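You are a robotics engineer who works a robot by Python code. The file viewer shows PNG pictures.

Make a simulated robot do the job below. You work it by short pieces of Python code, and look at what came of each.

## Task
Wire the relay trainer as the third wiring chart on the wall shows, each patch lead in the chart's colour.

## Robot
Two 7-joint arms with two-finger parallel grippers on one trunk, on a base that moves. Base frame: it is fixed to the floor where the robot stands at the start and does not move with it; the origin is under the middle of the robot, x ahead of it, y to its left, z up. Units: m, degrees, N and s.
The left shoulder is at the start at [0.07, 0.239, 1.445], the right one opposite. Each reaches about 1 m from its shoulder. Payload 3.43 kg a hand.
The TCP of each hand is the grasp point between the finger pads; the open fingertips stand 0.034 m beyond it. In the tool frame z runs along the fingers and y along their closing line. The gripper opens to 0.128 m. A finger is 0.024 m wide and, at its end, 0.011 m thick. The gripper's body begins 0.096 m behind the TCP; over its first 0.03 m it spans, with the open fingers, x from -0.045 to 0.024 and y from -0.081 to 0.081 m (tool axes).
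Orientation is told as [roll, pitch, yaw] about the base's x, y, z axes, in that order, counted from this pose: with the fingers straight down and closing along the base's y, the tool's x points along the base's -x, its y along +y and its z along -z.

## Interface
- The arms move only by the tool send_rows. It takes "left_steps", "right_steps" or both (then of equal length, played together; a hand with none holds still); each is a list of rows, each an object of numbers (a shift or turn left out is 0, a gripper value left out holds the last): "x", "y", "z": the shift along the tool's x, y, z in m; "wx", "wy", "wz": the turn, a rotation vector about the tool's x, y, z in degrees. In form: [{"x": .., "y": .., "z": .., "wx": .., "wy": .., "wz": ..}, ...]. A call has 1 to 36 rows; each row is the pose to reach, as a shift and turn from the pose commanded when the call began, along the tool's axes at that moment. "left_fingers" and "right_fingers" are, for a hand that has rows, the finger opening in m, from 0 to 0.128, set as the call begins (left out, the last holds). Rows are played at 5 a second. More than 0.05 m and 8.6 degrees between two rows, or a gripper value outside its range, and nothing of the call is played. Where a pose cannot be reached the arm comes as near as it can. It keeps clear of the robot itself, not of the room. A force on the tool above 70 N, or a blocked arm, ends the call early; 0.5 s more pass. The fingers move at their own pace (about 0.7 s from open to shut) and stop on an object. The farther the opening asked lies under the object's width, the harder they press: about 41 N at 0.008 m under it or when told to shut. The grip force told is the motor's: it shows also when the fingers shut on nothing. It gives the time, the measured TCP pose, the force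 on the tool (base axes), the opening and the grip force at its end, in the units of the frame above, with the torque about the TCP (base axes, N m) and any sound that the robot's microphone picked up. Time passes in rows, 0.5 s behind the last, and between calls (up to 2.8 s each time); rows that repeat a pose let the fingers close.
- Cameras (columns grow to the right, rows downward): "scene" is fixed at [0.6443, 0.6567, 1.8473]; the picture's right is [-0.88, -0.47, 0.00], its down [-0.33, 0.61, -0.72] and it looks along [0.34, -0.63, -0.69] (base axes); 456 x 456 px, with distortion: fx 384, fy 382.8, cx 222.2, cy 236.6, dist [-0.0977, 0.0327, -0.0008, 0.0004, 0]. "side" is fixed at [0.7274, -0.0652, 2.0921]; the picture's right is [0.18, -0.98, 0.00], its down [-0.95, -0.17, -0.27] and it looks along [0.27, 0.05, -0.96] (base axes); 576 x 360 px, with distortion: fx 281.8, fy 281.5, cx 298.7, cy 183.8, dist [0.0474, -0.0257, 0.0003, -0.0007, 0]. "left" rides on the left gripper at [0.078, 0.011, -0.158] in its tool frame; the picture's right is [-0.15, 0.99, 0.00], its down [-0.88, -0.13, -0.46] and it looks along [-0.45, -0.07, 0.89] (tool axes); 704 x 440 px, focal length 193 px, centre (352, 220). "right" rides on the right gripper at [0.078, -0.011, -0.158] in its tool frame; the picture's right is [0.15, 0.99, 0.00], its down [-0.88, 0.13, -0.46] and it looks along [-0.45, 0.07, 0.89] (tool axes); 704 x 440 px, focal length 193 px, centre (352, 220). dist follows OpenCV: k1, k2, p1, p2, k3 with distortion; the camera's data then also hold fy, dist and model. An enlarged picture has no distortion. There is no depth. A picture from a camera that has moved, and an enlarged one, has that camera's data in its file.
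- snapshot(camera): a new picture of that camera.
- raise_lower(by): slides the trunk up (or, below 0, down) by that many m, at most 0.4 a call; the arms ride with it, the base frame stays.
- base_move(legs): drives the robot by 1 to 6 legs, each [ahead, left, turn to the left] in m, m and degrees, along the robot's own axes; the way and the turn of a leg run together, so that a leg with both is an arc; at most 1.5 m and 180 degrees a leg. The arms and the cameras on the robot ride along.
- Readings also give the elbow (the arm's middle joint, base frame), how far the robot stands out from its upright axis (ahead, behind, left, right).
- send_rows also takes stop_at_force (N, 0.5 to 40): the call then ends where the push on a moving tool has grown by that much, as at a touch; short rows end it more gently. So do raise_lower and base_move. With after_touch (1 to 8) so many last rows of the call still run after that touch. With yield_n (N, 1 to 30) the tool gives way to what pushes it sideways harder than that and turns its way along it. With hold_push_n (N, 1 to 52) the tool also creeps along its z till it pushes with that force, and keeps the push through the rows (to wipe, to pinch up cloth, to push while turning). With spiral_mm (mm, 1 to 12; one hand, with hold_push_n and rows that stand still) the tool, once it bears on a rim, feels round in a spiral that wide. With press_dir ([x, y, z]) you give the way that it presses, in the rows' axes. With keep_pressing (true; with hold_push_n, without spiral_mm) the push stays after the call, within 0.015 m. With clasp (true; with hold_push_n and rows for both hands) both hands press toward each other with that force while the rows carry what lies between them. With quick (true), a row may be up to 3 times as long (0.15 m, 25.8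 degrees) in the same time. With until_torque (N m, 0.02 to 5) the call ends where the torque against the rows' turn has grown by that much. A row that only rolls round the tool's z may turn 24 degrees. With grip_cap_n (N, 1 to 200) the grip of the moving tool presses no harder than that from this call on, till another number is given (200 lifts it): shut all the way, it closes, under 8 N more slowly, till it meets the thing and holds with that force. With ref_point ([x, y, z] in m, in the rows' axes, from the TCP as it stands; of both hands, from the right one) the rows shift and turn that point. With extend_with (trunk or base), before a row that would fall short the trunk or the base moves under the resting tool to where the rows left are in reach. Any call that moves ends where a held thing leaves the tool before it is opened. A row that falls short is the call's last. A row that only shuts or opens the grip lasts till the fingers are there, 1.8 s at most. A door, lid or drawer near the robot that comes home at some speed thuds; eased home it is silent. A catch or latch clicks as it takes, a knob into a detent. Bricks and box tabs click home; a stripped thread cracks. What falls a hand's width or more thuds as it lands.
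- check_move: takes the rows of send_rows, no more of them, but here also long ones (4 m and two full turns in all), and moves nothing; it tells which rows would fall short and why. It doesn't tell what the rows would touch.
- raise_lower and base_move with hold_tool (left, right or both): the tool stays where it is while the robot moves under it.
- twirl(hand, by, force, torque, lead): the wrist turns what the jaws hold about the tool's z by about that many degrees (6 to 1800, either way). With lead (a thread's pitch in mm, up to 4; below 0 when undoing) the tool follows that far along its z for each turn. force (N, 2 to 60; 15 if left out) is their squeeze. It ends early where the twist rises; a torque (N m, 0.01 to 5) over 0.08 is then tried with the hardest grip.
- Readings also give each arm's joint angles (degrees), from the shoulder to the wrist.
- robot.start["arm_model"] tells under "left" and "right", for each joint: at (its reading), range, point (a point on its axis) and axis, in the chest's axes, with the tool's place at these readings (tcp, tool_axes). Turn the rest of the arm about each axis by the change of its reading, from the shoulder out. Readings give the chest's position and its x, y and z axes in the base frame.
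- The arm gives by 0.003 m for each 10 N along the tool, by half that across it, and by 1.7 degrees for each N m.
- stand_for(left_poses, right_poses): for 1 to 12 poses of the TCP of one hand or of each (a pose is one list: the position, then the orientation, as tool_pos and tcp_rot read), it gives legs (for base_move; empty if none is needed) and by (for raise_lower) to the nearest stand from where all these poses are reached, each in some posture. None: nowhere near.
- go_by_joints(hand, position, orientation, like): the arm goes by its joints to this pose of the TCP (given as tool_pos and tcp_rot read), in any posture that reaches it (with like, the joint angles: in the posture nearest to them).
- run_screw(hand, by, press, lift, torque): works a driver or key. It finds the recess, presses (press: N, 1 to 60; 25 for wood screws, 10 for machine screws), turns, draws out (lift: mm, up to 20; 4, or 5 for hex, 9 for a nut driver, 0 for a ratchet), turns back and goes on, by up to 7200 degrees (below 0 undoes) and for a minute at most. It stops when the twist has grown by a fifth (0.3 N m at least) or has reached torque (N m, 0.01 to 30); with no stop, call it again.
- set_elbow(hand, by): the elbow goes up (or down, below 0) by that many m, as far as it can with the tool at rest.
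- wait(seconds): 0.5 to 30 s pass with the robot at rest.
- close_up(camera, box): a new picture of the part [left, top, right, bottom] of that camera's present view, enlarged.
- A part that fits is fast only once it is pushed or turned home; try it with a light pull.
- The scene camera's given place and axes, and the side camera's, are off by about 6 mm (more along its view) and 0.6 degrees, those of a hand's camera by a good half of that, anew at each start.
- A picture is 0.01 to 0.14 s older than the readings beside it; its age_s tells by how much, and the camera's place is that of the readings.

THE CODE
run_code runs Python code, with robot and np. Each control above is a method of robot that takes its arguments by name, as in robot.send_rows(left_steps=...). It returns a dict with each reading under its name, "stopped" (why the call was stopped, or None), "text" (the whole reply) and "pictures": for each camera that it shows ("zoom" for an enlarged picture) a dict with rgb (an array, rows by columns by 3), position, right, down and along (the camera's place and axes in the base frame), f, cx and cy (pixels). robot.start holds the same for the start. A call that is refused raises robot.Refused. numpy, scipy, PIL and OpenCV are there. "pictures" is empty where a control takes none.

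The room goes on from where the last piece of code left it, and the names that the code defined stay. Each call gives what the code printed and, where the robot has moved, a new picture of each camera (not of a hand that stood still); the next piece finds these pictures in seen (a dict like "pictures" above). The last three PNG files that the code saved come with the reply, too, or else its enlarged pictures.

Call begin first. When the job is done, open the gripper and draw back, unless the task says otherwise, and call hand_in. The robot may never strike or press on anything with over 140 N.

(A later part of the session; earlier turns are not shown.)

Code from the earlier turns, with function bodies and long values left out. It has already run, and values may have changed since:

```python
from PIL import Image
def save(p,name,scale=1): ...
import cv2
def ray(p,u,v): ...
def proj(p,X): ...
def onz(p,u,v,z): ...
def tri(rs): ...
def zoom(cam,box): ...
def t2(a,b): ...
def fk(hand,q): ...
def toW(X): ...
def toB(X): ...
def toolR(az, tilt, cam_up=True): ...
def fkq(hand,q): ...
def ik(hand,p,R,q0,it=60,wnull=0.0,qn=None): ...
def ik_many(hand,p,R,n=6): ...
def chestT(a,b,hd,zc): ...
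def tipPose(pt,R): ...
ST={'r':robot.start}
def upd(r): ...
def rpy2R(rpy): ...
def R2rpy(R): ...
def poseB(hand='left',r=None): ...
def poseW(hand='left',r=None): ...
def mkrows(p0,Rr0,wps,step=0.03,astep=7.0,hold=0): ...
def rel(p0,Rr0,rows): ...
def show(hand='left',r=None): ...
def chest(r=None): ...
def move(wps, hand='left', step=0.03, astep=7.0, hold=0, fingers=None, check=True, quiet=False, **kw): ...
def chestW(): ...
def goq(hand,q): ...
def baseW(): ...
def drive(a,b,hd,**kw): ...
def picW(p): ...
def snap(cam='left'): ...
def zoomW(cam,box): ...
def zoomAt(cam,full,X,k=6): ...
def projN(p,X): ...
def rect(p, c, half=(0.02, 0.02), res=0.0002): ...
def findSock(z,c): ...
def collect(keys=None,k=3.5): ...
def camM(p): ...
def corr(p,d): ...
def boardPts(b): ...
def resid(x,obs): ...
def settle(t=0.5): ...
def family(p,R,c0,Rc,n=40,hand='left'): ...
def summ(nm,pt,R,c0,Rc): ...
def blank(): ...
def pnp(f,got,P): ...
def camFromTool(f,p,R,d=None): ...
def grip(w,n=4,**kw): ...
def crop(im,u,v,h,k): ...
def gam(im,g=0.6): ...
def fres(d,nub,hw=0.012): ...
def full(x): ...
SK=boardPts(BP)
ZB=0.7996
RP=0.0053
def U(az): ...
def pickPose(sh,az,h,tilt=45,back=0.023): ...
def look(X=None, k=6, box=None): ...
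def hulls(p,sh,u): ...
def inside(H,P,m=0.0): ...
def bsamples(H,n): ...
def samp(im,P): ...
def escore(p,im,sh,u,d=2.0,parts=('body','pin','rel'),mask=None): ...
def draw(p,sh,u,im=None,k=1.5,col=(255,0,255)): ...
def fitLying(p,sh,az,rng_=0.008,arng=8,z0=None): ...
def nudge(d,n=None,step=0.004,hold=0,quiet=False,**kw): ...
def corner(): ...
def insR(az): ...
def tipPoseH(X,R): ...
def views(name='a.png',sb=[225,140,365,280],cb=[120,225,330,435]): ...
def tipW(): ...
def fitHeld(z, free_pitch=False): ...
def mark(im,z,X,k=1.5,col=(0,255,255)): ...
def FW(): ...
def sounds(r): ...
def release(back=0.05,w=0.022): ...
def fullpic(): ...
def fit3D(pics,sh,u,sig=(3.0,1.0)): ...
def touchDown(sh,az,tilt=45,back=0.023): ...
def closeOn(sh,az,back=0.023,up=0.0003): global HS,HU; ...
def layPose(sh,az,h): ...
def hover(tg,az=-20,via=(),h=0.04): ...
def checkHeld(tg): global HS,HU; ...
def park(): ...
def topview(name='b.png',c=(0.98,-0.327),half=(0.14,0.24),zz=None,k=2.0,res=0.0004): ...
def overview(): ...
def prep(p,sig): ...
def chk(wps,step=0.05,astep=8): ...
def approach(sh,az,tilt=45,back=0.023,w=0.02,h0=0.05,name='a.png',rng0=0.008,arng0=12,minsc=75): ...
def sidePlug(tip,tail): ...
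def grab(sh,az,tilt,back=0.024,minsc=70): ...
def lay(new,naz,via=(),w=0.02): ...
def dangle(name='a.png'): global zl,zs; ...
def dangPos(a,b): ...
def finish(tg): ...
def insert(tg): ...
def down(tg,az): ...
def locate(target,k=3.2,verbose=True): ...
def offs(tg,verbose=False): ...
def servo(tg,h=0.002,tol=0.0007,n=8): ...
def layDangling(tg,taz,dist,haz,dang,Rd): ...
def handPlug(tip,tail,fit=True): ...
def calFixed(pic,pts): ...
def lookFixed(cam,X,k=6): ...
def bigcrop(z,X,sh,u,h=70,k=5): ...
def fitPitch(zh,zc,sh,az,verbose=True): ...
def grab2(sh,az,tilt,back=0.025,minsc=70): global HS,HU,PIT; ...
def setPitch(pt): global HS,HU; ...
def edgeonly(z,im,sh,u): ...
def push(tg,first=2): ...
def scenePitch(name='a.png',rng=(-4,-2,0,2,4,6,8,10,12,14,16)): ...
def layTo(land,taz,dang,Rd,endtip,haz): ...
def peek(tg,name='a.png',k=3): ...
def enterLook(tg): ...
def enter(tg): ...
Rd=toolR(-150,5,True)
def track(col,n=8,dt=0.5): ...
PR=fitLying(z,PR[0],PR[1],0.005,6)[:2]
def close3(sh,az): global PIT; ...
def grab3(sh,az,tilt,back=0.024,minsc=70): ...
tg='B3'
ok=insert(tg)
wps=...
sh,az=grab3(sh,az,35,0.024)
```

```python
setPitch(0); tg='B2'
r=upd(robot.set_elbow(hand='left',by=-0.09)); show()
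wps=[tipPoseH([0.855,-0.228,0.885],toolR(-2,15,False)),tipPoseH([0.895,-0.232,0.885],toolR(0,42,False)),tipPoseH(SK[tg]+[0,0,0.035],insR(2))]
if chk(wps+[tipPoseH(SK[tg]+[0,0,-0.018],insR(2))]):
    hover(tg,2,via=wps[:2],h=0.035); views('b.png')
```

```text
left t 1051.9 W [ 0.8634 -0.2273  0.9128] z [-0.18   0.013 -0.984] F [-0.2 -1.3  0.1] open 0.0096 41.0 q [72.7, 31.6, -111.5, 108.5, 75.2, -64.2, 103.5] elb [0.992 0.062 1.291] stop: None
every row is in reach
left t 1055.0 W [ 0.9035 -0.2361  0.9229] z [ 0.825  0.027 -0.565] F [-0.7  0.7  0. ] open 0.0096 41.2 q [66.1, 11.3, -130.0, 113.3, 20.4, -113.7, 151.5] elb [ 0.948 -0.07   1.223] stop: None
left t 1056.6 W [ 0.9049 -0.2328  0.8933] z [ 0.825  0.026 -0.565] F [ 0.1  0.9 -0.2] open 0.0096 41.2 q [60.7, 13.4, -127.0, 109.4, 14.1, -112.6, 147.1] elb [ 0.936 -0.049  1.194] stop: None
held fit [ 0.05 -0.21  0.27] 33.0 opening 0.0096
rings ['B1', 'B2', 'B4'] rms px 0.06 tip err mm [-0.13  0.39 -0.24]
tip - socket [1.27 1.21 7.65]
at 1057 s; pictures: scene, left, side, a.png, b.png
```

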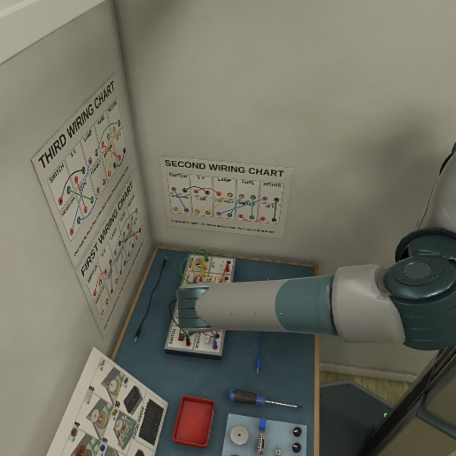

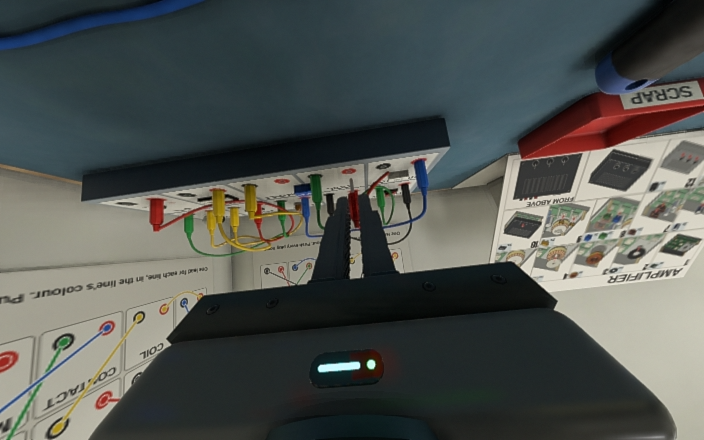

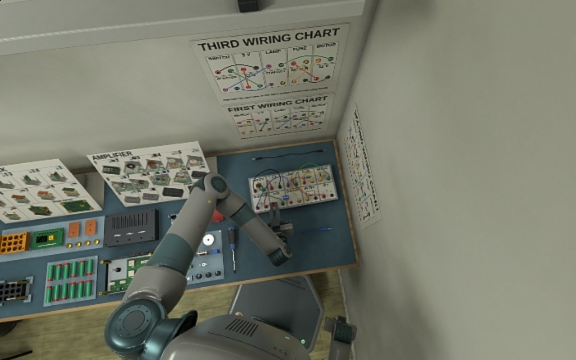

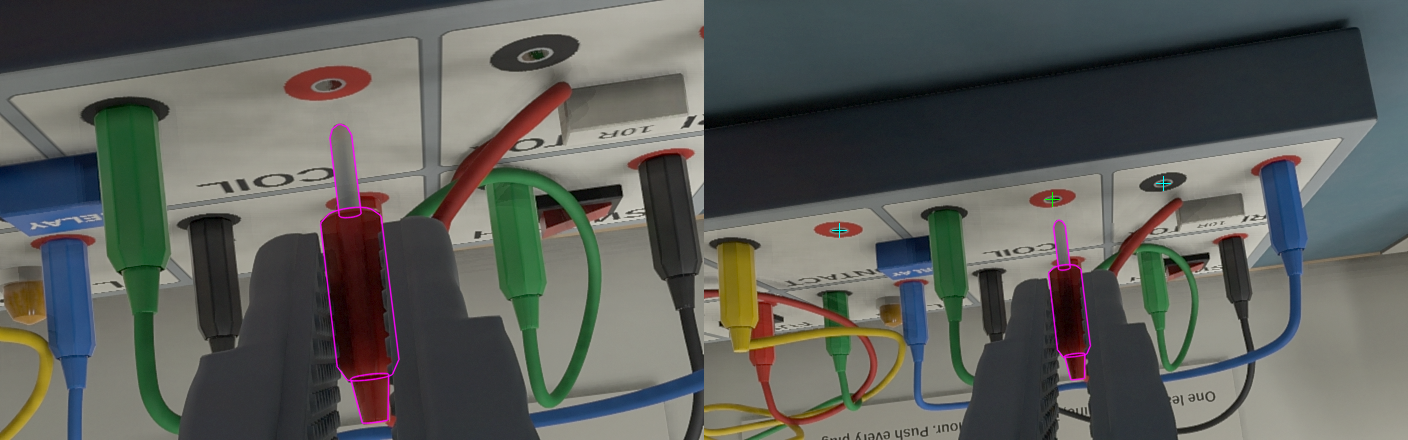

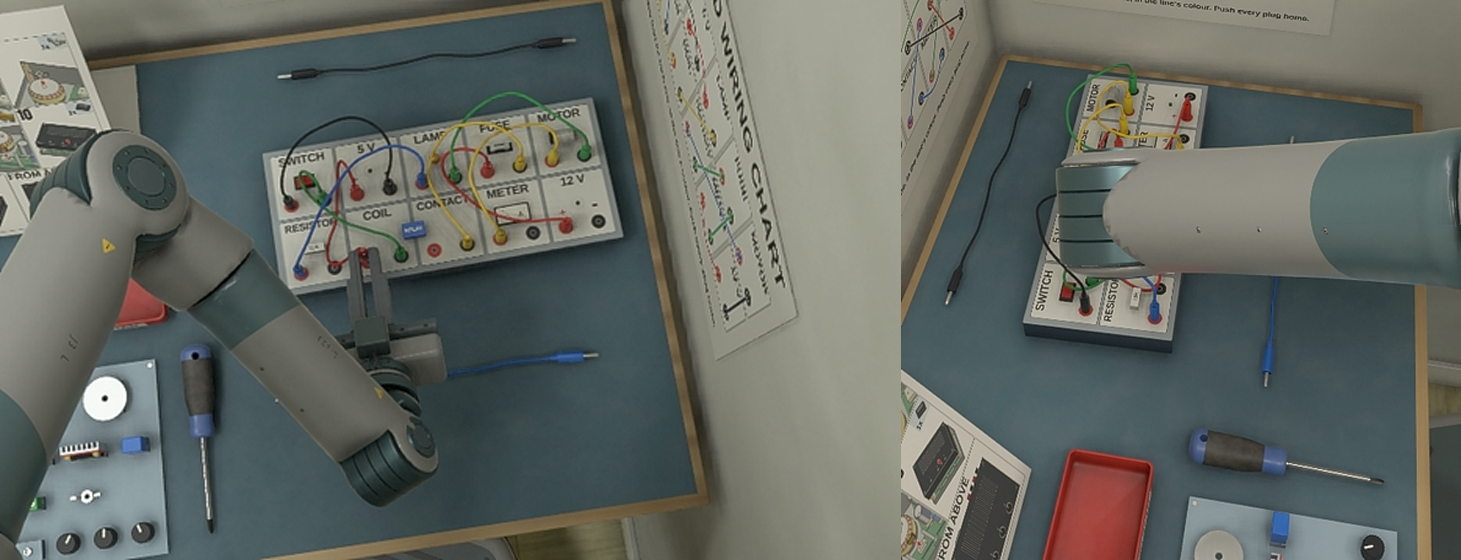

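```python
wps=[tipPoseH(SK[tg]+[0,0,0.035],insR(2)),tipPoseH(SK[tg]+[0.005,-0.004,0.035],insR(-25))]
if chk(wps+[tipPoseH(SK[tg]+[0,0,-0.018],insR(-25))]):
    move(wps,step=0.006,astep=4,hold=1); settle()
    X=SK[tg]+[0.02,0.015,0.03]
    zs=lookFixed('side',X,6); zc=lookFixed('scene',X,6); zl=look(X,4)
    Image.fromarray(np.hstack([cv2.resize(gam(zs['rgb'][:,108:468],0.8),(600,600),interpolation=cv2.INTER_CUBIC),cv2.resize(gam(zc['rgb'],0.7),(600,600))])).save('a.png')
    Image.fromarray(gam(zl['rgb'],0.7)[::-1,::-1]).resize((1056,660)).save('b.png')
```

```text
every row is in reach
left t 1060.1 W [ 0.9111 -0.2216  0.9193] z [ 0.743 -0.347 -0.572] F [-0.7  0.1 -0.4] open 0.0096 41.2 q [64.5, 25.8, -132.5, 122.2, -8.4, -98.5, 129.5] elb [0.969 0.037 1.222] stop: None
at 1061 s; pictures: scene, left, side, a.png, b.png
```

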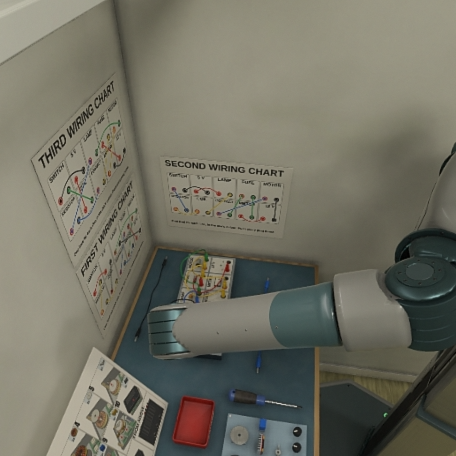

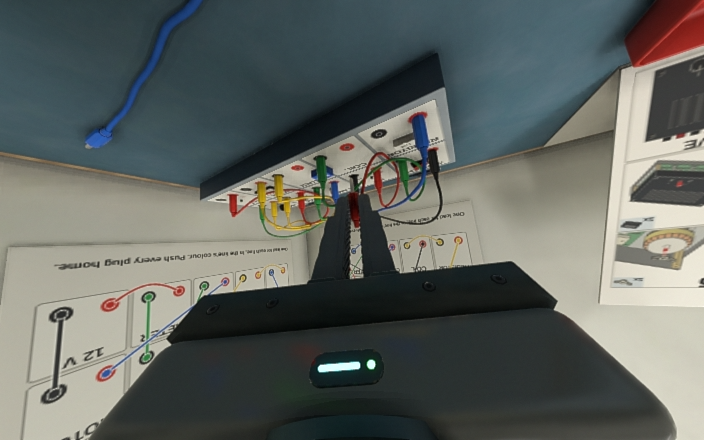

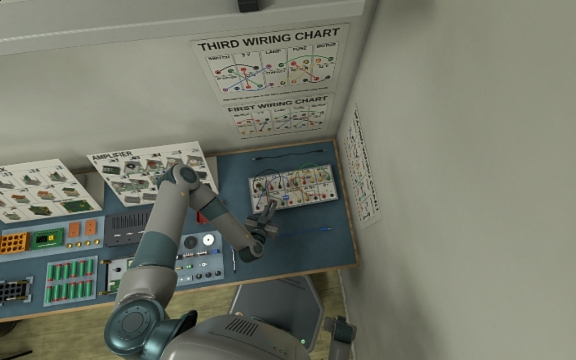

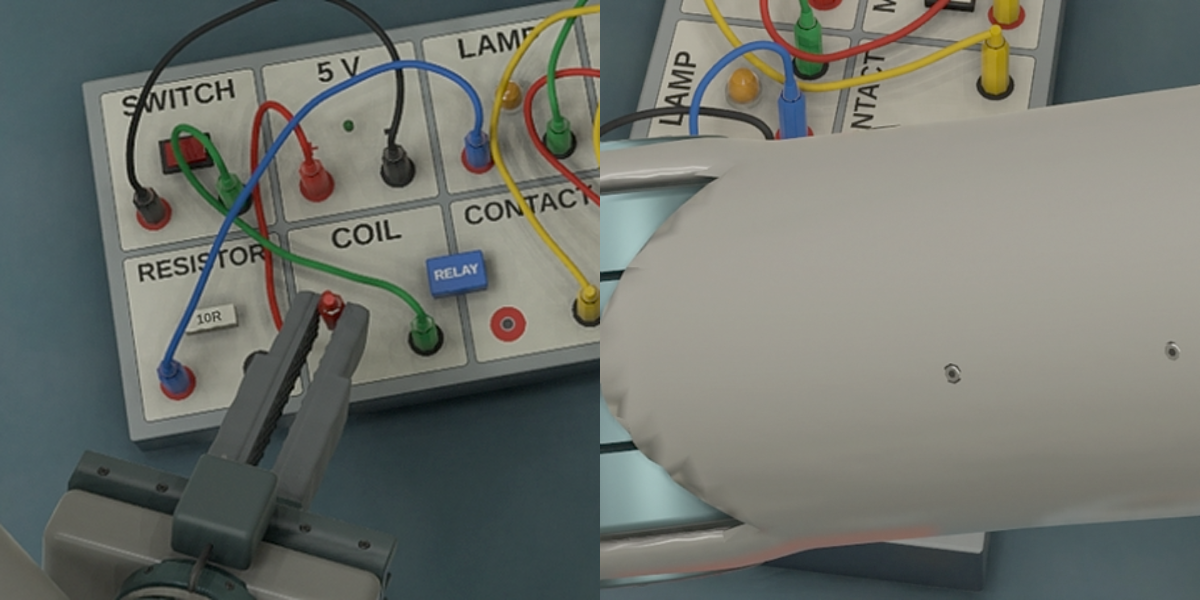

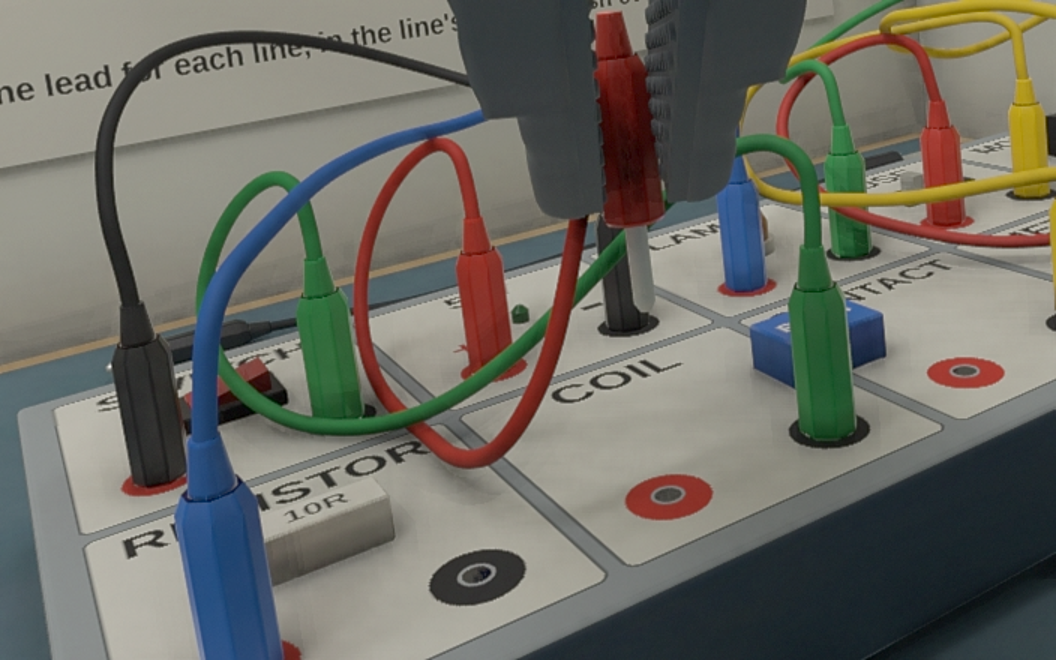

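```python
Ri=insR(-18)
wps=[tipPoseH(SK[tg]+[0.024,-0.008,0.03],Ri),tipPoseH(SK[tg]+[0.024,-0.008,0.004],Ri),tipPoseH(SK[tg]+[0.0,0,0.004],Ri)]
if chk(wps+[tipPoseH(SK[tg]+[0,0,-0.018],Ri)]):
    r=move(wps[:2],step=0.004,astep=3,stop_at_force=4); settle()
    X=SK[tg]+[0.02,0.015,0.02]
    a_=gam(look(X,5)['rgb'],0.7)[::-1,::-1]
    if not r['stopped']:
        r=move(wps[2:],step=0.003,stop_at_force=4); settle()
    b_=gam(look(X,5)['rgb'],0.7)[::-1,::-1]
    Image.fromarray(np.hstack([a_,b_])).save('a.png')
    zs=lookFixed('side',X,6); Image.fromarray(cv2.resize(gam(zs['rgb'][:,108:468],0.8),(600,600),interpolation=cv2.INTER_CUBIC)).save('b.png')
```

```text
every row is in reach
left t 1063.7 W [ 0.9307 -0.234   0.8906] z [ 0.781 -0.26  -0.568] F [-0.9 -0.1 -0.3] open 0.0096 40.8 q [56.9, 26.5, -122.5, 114.2, -8.5, -97.3, 125.3] elb [0.945 0.053 1.184] stop: None
left t 1066.7 W [ 0.9052 -0.2209  0.8884] z [ 0.782 -0.259 -0.566] F [ 0.8 -0.3  0.4] open 0.0096 41.7 q [54.2, 26.5, -122.5, 116.3, -10.8, -100.8, 125.1] elb [0.935 0.053 1.166] stop: None
at 1067 s; pictures: scene, left, side, a.png, b.png
```

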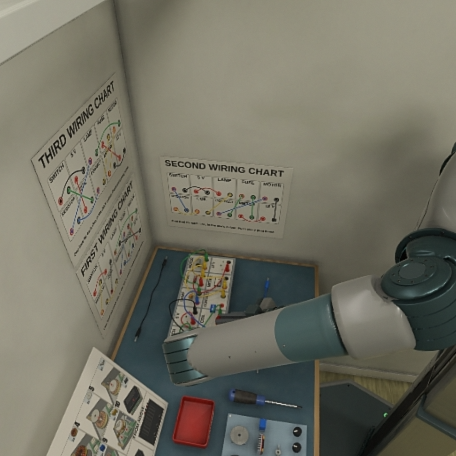

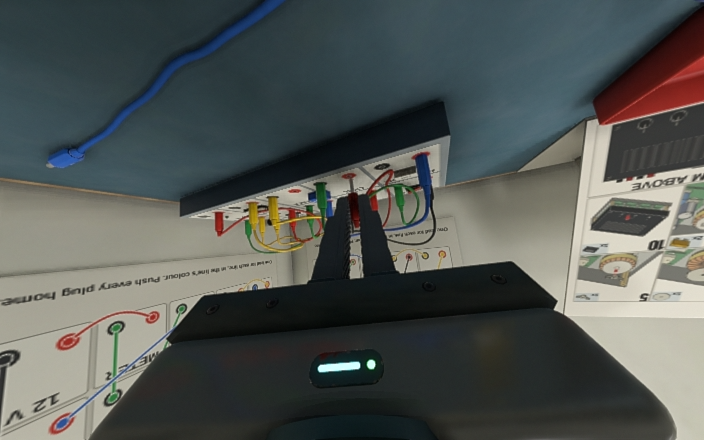

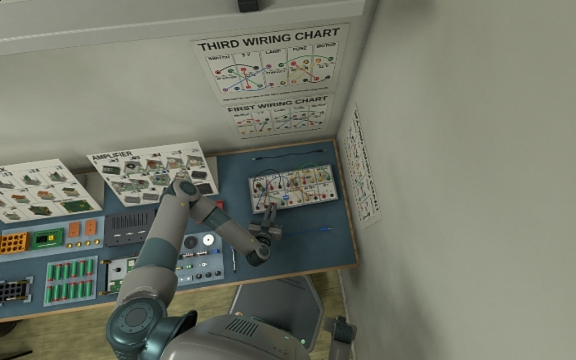

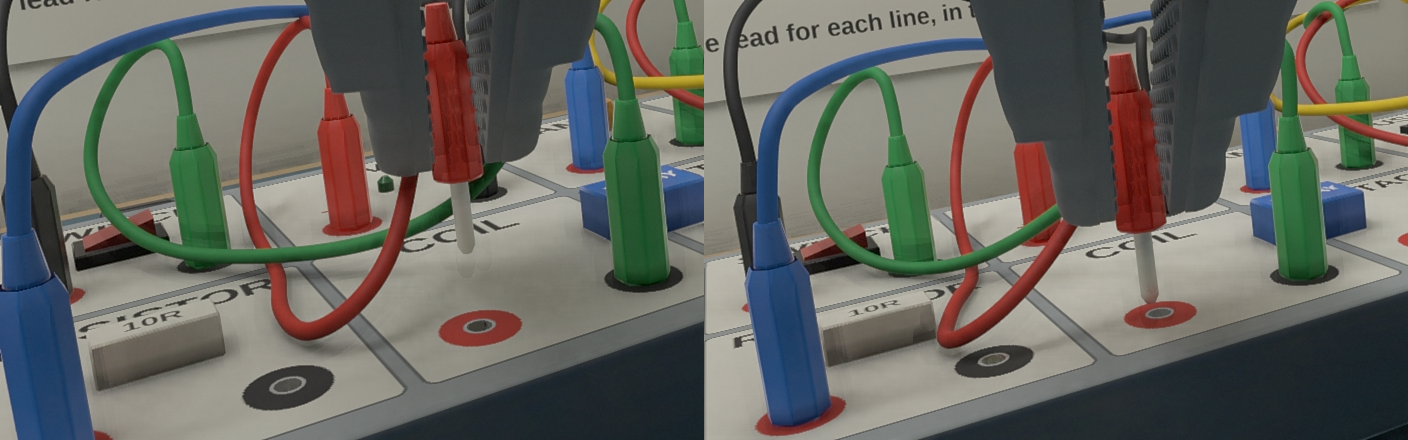

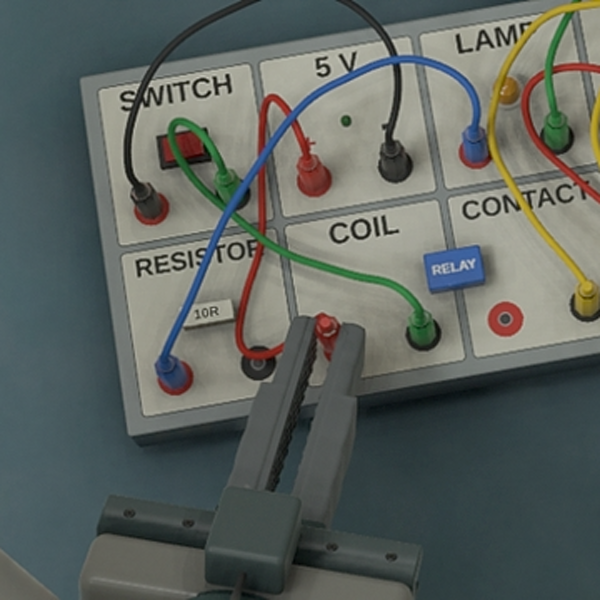

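```python
wps=[tipPoseH(SK['B2']+[0,0,0.035],insR(-10)),tipPoseH([0.895,-0.236,0.885],toolR(0,42,False)),tipPoseH([0.85,-0.24,0.88],toolR(2,12,False)),tipPoseH([0.822,-0.245,0.86],toolR(-175,15,True))]
new=np.array([0.829,-0.244,ZB+RP]); naz=-173
if chk(wps+[layPose(new,naz,0.0)]):
    move(wps,step=0.012,astep=6,hold=1)
    lay(new,naz); settle()
    z=look(new,4); PR=fitLying(z,new,naz,0.006,10)[:2]; print(PR)
    move([([0.85,-0.25,0.98],toolR(180,5,True))],hold=1,step=0.015); settle()
    views('b.png'); z=look([0.87,-0.24,0.82],2.0); Image.fromarray(gam(z['rgb'],0.8)[::-1,::-1]).resize((1056,660)).save('a.png')
```

```text
every row is in reach
left t 1071.3 W [ 0.859  -0.2413  0.9071] z [-0.252 -0.027 -0.967] F [ 0.5 -0.6 -1. ] open 0.0096 41.2 q [48.0, 32.6, -77.2, 105.1, 67.9, -84.7, 101.3] elb [0.931 0.101 1.17 ] stop: None
laid, corner h 1.0 True
(array([ 0.8297, -0.2438,  0.8049]), np.float64(-170.56824810897126))
left t 1082.0 W [ 0.8483 -0.2508  0.9798] z [-0.089 -0.    -0.996] F [-0.1  0.3 -0.3] open 0.0196 0.0 q [54.3, 30.7, -78.6, 117.2, 64.1, -94.7, 110.2] elb [0.957 0.075 1.195] stop: None
at 1083 s; pictures: scene, left, side, b.png, a.png
```

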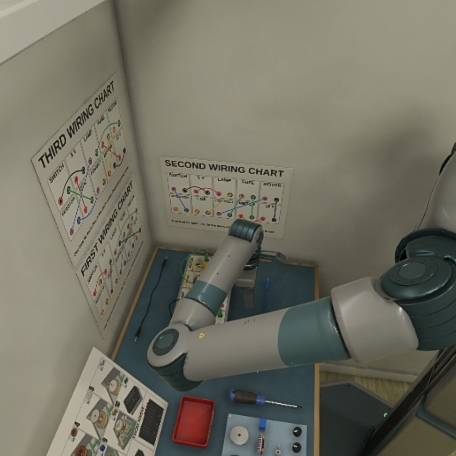

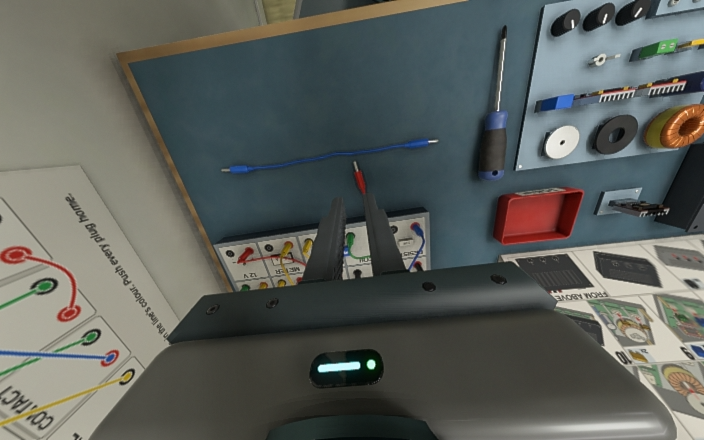

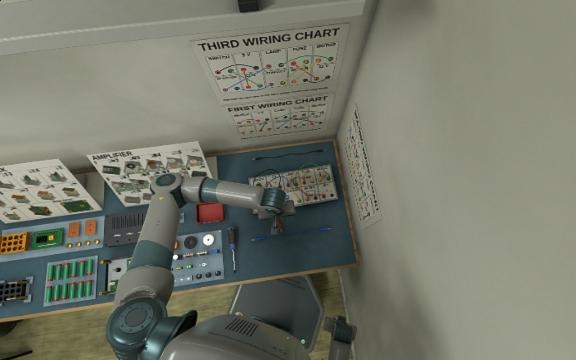

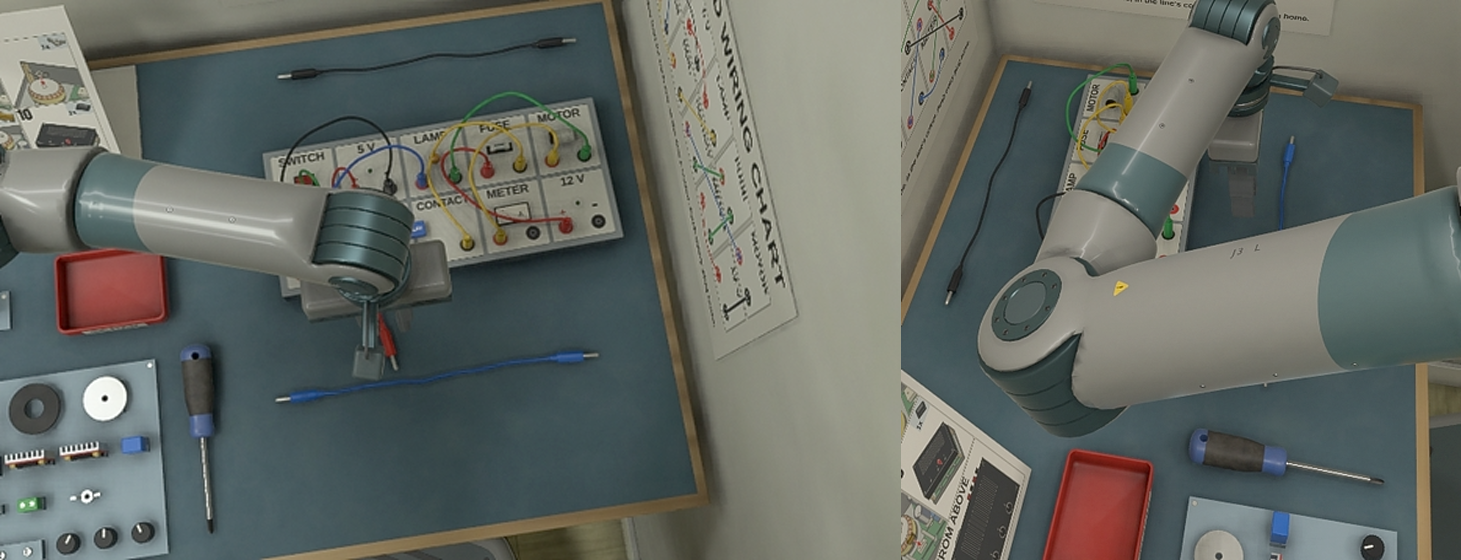

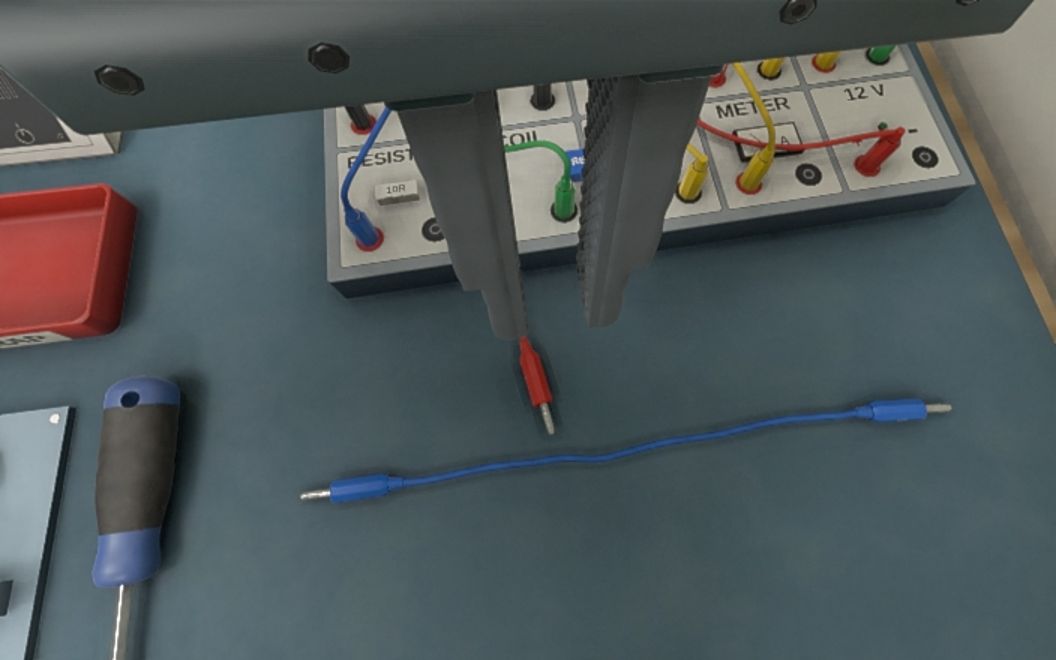

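```python
B1L=handPlug((438,141),(404,145)); sh,az=B1L
wps=[([0.80,-0.22,0.99],toolR(135,15,True)),pickPose(sh,az,0.13,45)]
assert chk(wps+[pickPose(sh,az,0,45)])
move(wps,hold=1,fingers=0.02)
r=upd(robot.set_elbow(hand='left',by=0.04))
sh,az,sc=approach(sh,az,45)
print([j['range'] for j in robot.start['arm_model']['left']['joints']] if 'joints' in robot.start['arm_model']['left'] else robot.start['arm_model']['left'].keys())
```

```text
plug [ 0.8002 -0.1246  0.8049] 89.1 130
every row is in reach
left t 1085.9 W [ 0.8022 -0.1634  0.9636] z [ 0.007  0.707 -0.707] F [-0.2  0.5 -0.1] open 0.0196 0.0 q [73.1, 12.5, -116.9, 104.7, 91.2, -102.7, 36.3] elb [ 0.97  -0.074  1.278] stop: None
left t 1090.5 W [ 0.8001 -0.1647  0.8816] z [ 0.012  0.709 -0.705] F [ 0.6 -0.3  0.6] open 0.0196 0.0 q [72.2, 5.6, -129.5, 94.3, 91.4, -90.0, 31.5] elb [ 0.945 -0.117  1.265] stop: None
fit [ 0.7999 -0.124   0.8049] 89.5 127
left t 1093.4 W [ 0.7982 -0.1628  0.8449] z [ 0.009  0.706 -0.708] F [-0.6  0.1 -0.1] open 0.0196 0.0 q [66.9, 6.1, -127.9, 89.1, 87.3, -90.7, 29.5] elb [ 0.936 -0.106  1.231] stop: None
fit [ 0.8    -0.1243  0.8049] 89.0 126
dict_keys(['at', 'range', 'point', 'axis', 'slides', 'tcp', 'tool_axes'])
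at 1094 s; pictures: scene, left, side, a.png
```

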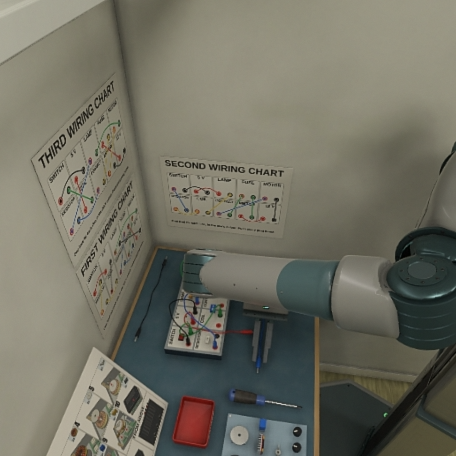

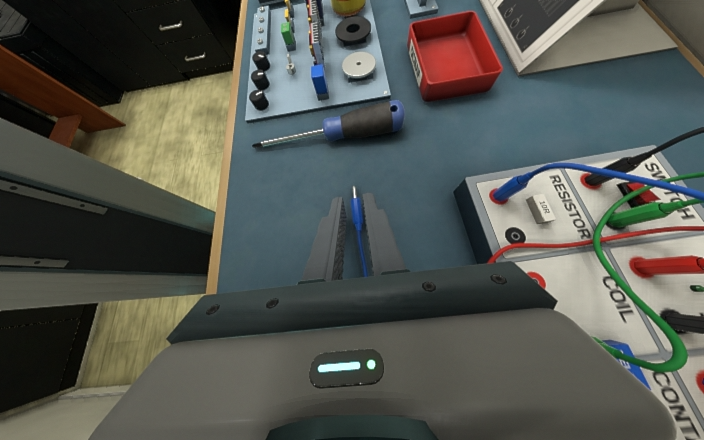

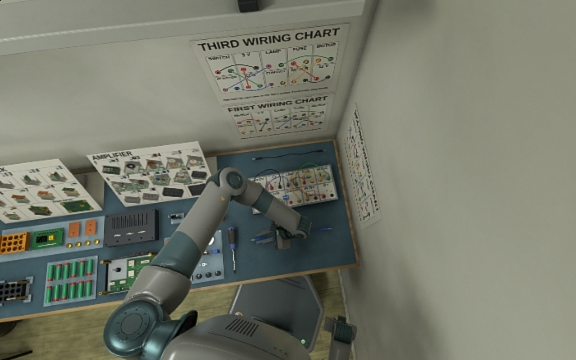

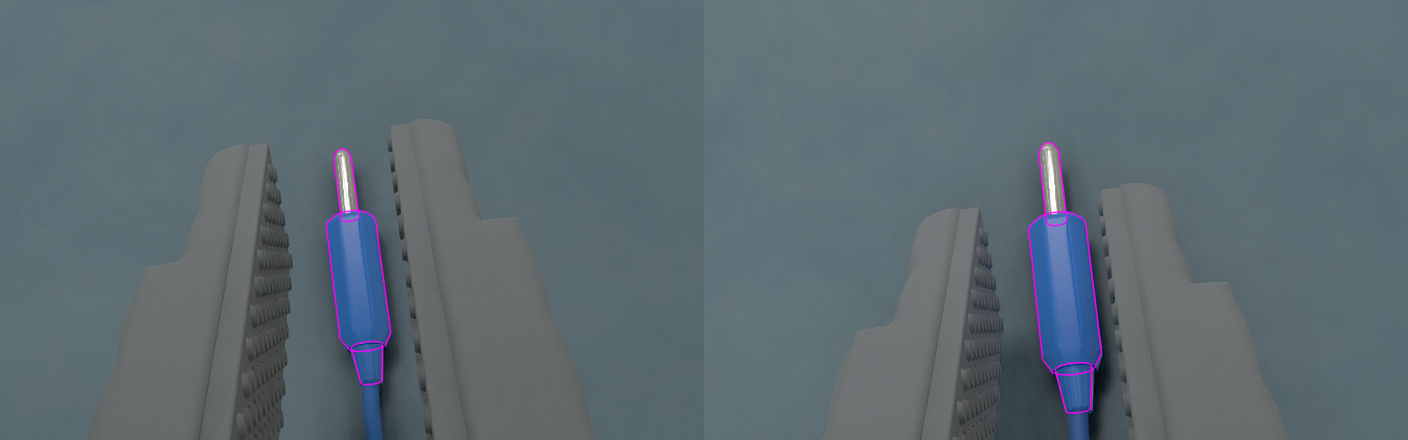

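```python
print(robot.start['arm_model']['left']['range'])
sh,az=grab(sh,az,45)
nudge([-0.003,-0.006,0.04],step=0.01)
wps=[tipPoseH([0.77,-0.18,0.95],toolR(112,28,True)),tipPoseH([0.755,-0.29,1.03],toolR(132,15,True)),tipPoseH([0.75,-0.38,1.09],toolR(165,8,True)),tipPoseH([0.73,-0.36,1.115],toolR(-170,6,True)),tipPoseH([0.70,-0.28,1.10],Rd)]
if chk(wps):
    move(wps,step=0.018,astep=6,hold=1); settle(2)
    for Rx,land,dg in [(Rd,[0.74,-0.15],[0.069,0.04]),(toolR(-165,5,True),[0.74,-0.15],[0.077,0.02]),(toolR(-160,15,True),[0.74,-0.15],[0.077,0.03])]:
        chk([tipPoseH([land[0]-dg[0],land[1]-dg[1],1.06],Rx),tipPoseH([land[0]-dg[0],land[1]-dg[1],1.04],Rx)])
    X=tipW()+[0.08,0.03,-0.2]
    zc=lookFixed('scene',X,6); zl=look(X,5)
    Image.fromarray(np.hstack([cv2.resize(gam(zc['rgb'],0.7),(700,700)),cv2.resize(gam(zl['rgb'],0.6),(1120,700))[:,200:900]])).save('a.png'); print(tipW())
```

```text
[[-66.0, 170.0], [-23.0, 147.0], [-147.0, 147.0], [2.0, 144.0], [-164.0, 164.0], [-115.0, 115.0], [-172.0, 172.0]]
touch True corner h mm 1.0 behind 24.1 side 1.2 az 89.0 sc 126
closed 0.0099 40.8 HS [0.0086 0.     0.0484] HU [0.7071 0.     0.7071]
left t 1100.9 W [ 0.7942 -0.1719  0.8723] z [ 0.002  0.706 -0.708] F [0.5 0.2 0. ] open 0.0099 41.4 q [68.9, 6.4, -125.9, 92.5, 88.8, -93.0, 31.2] elb [ 0.944 -0.11   1.243] stop: None
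every row is in reach
left t 1108.9 W [ 0.7252 -0.2629  1.1585] z [-0.08  -0.043 -0.996] F [ 0.   0.4 -0.4] open 0.0099 41.3 q [62.2, 15.2, -66.4, 138.1, 82.8, -114.6, 172.6] elb [ 0.958 -0.048  1.232] stop: None
left hand would fall short: row 1, 2, 3, 4 (row 1: joint 6, 7 at its end (1 is at the shoulder); short by 0.033 m and 0.0 degrees; the last pose is in reach with the trunk moved by -0.3 m; with extend_with the robot looks for a place from which the rows are in reach)
left hand would fall short: row 2, 3, 4 (row 2: joint 4, 7 at its end (1 is at the shoulder); short by 0.036 m and 4.0 degrees; the last pose is in reach with the trunk moved by -0.3 m; with extend_with the robot looks for a place from which the rows are in reach)
left hand would fall short: row 2, 3, 4 (row 2: joint 4 at its end (1 is at the shoulder); short by 0.029 m and 4.0 degrees; the last pose is in reach with the trunk moved by -0.3 m; with extend_with the robot looks for a place from which the rows are in reach)
[ 0.7027 -0.2758  1.1003]
at 1112 s; pictures: scene, left, side, a.png
```

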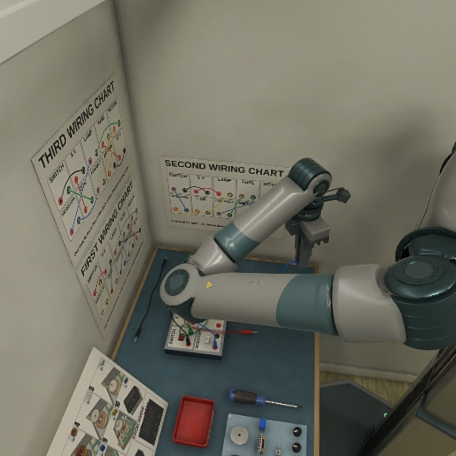

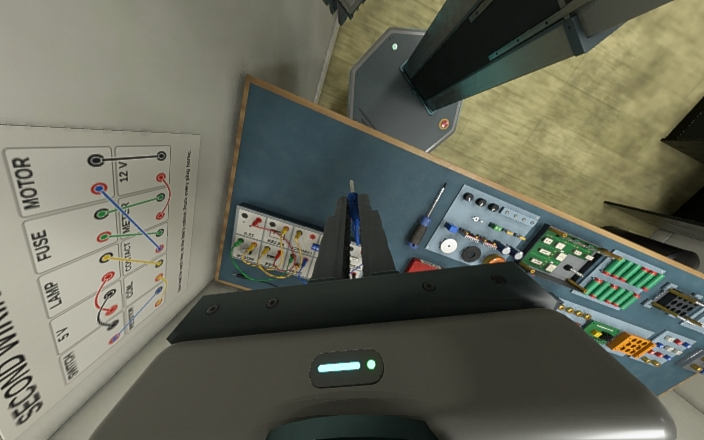

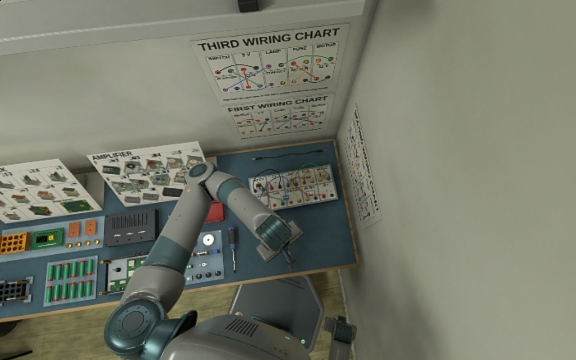

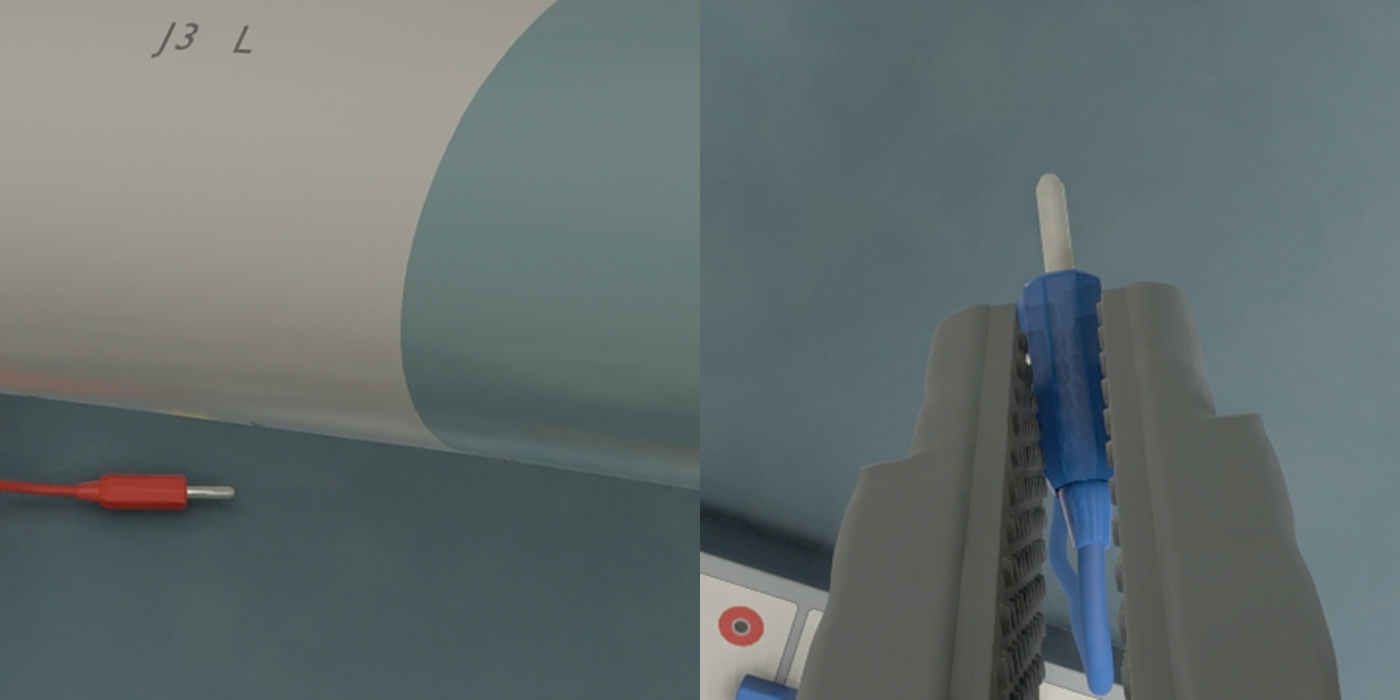

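```python
print(baseW(), toW(ST['r']['right_elbow']), poseW('right')[0])
a0,b0,h0=baseW()
r=drive(a0-0.05,b0+0.003,h0,hold_tool='left'); show(); print(toW(ST['r']['right_elbow']), poseW('right')[0])
r=upd(robot.set_elbow(hand='left',by=0.15)); show(); settle(2)
Rd=toolR(-155,5,True)
for Rx,land,dg in [(Rd,[0.74,-0.15],[0.072,0.034])]:
    chk([tipPoseH([land[0]-dg[0],land[1]-dg[1],1.06],Rx),tipPoseH([land[0]-dg[0],land[1]-dg[1],1.04],Rx)])
```

```text
(np.float64(0.40963370489303363), np.float64(-0.12465507537042796), np.float64(-28.0)) [ 0.1209 -0.2938  1.0664] [ 0.3863 -0.4384  0.6772]
base [  0.361  -0.121 -27.5  ] None
left t 1115.0 W [ 0.7241 -0.2622  1.1595] z [-0.075 -0.048 -0.996] F [-0.5  0.8  0.3] open 0.0099 41.2 q [62.4, 20.1, -63.7, 133.7, 82.0, -113.8, 163.2] elb [ 0.916 -0.008  1.239] stop: None
[ 0.0696 -0.2892  1.0671] [ 0.3364 -0.4349  0.6771]
left t 1116.7 W [ 0.7244 -0.2621  1.1592] z [-0.077 -0.048 -0.996] F [-0.4 -0.1 -1. ] open 0.0099 40.9 q [86.8, 25.4, -90.5, 133.7, 87.5, -85.6, 165.8] elb [0.962 0.009 1.396] stop: None
left hand would fall short: row 3, 4 (row 3: joint 4 at its end (1 is at the shoulder); short by 0.031 m and 1.0 degrees; the last pose is in reach with the trunk moved by -0.25 m; with extend_with the robot looks for a place from which the rows are in reach)
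at 1119 s; pictures: scene, right, side
```

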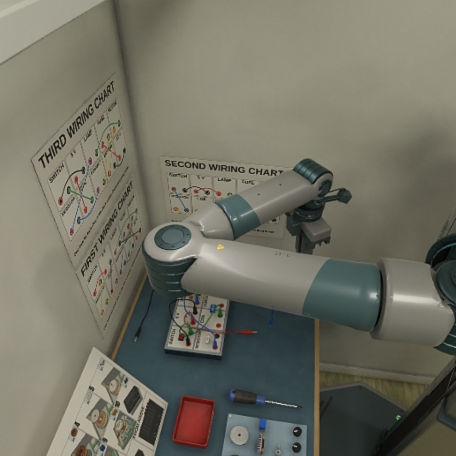

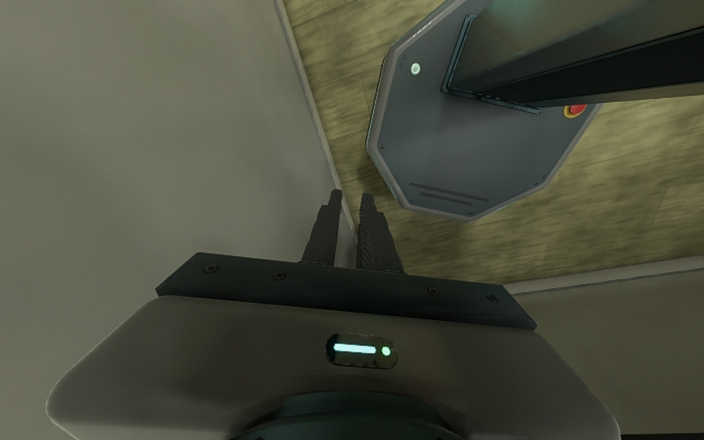

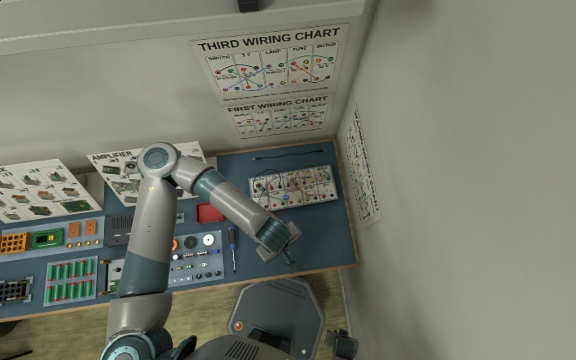

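```python
a0,b0,h0=baseW()
r=drive(a0,b0+0.05,h0,hold_tool='left'); show()
for Rx,land,dg in [(Rd,[0.742,-0.155],[0.072,0.034])]:
    ok=chk([tipPoseH([land[0]-dg[0],land[1]-dg[1],1.06],Rx),tipPoseH([land[0]-dg[0],land[1]-dg[1],1.04],Rx)])
if ok:
    move([tipPoseH([0.67,-0.189,1.07],Rd)],step=0.012,hold=2); settle(3)
    X=tipW()+[0.08,0.03,-0.2]
    zc=lookFixed('scene',X,6); zl=look(X,5)
    Image.fromarray(np.hstack([cv2.resize(gam(zc['rgb'],0.7),(700,700)),cv2.resize(gam(zl['rgb'],0.6),(1120,700))[:,200:900]])).save('a.png'); print(tipW())
```

```text
base [  0.359  -0.071 -27.9  ] None
left t 1120.6 W [ 0.7246 -0.2624  1.1594] z [-0.075 -0.048 -0.996] F [-0.   0.2 -0.3] open 0.0099 40.9 q [86.7, 19.4, -90.1, 126.2, 87.8, -85.8, 164.2] elb [0.953 0.012 1.392] stop: None
every row is in reach
left t 1122.6 W [ 0.6925 -0.1784  1.1279] z [-0.079 -0.041 -0.996] F [-0.1 -0.1  0. ] open 0.0099 40.9 q [83.1, 25.8, -93.5, 140.5, 81.8, -85.7, 167.9] elb [0.958 0.063 1.366] stop: None
[ 0.669  -0.1898  1.0695]
at 1126 s; pictures: scene, right, left, side, a.png
```

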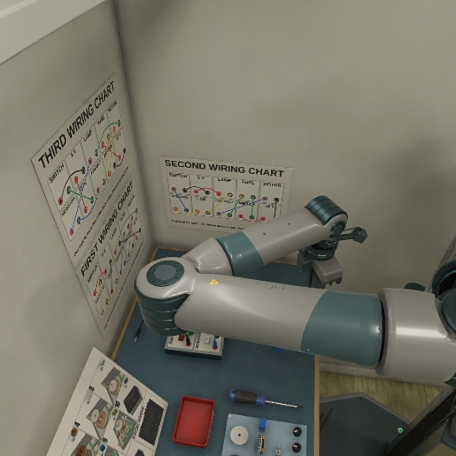

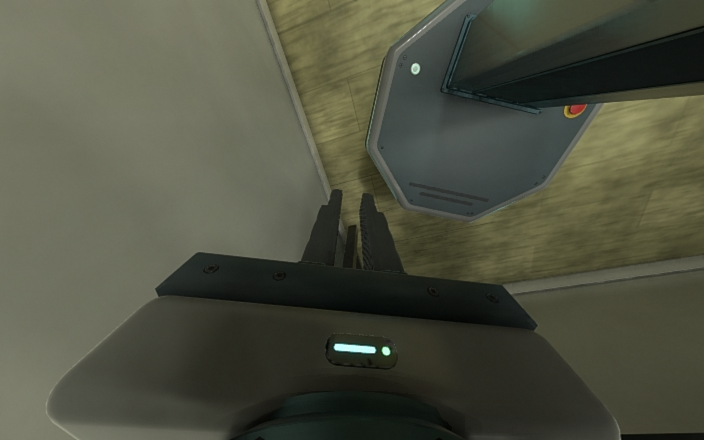

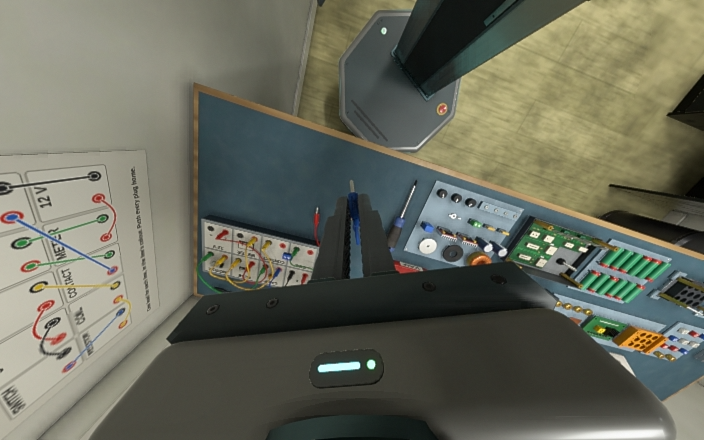

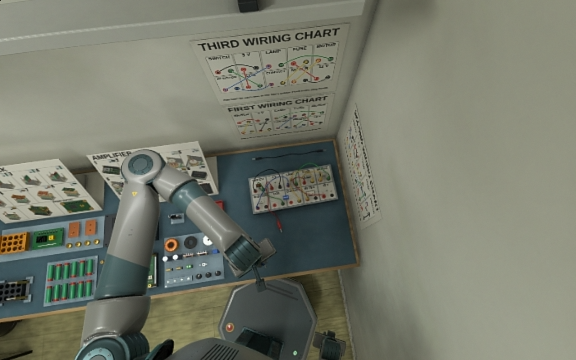

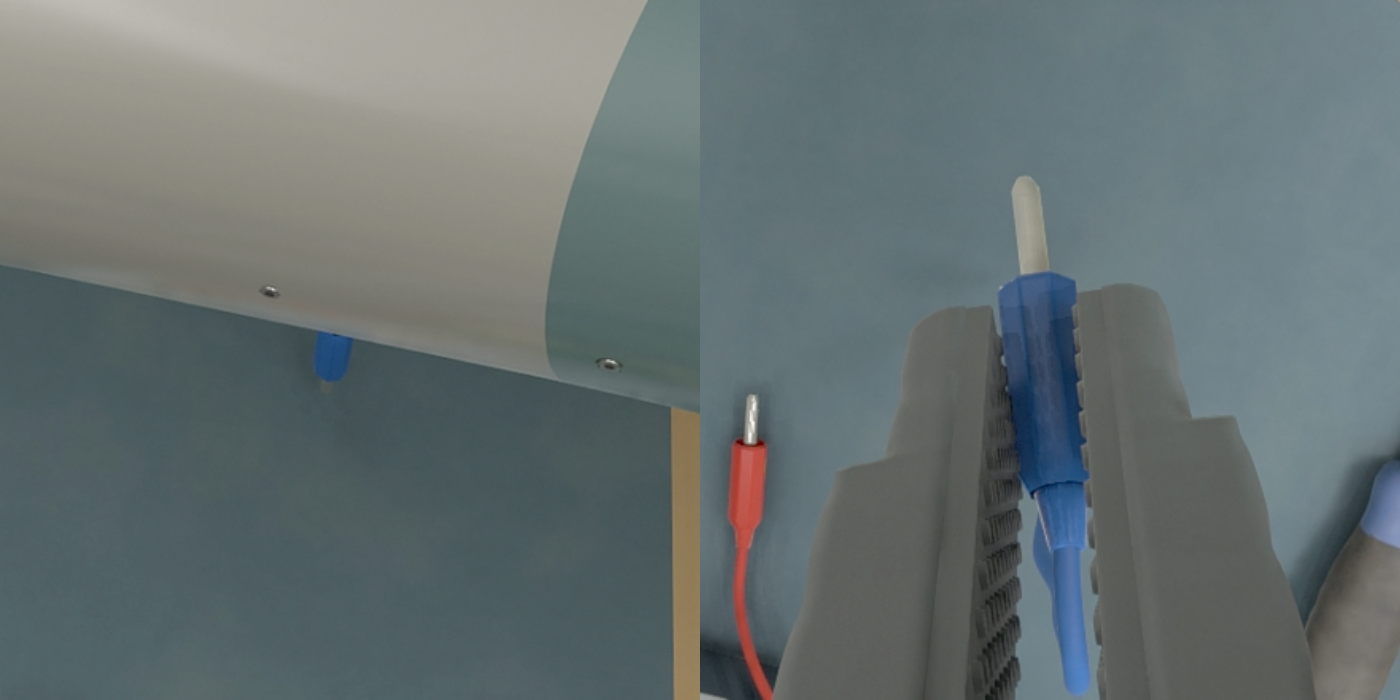

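```python
X=onz(zc,326*456/700,392*456/700,tipW()[2]-0.24); print(X,X-tipW()); dang=X-tipW(); dang[2]=-0.24
tg='B1'
layTo([0.742,-0.153],170,dang,Rd,[0.90,-0.197,0.895],15)
views('b.png'); peek(tg)
```

```text
[ 0.7516 -0.1652  0.8295] [ 0.0826  0.0246 -0.24  ]
land [ 0.742  -0.153   0.7996] [ 0.6594 -0.1776  1.0396]
every row is in reach
left t 1127.4 W [ 0.6822 -0.1648  1.1177] z [-0.079 -0.041 -0.996] F [ 0.1 -0.1  0.2] open 0.0099 41.1 q [81.7, 26.0, -94.7, 142.8, 79.5, -85.9, 170.0] elb [0.957 0.063 1.355] stop: None
left t 1134.6 W [ 0.8707 -0.2052  0.9507] z [ 0.681  0.185 -0.708] F [-0.3  0.1 -0.2] open 0.0099 41.1 q [75.3, 9.6, -125.0, 110.4, 42.8, -104.1, 157.8] elb [ 0.915 -0.043  1.292] stop: None
at 1135 s; pictures: scene, left, side, b.png, a.png
```

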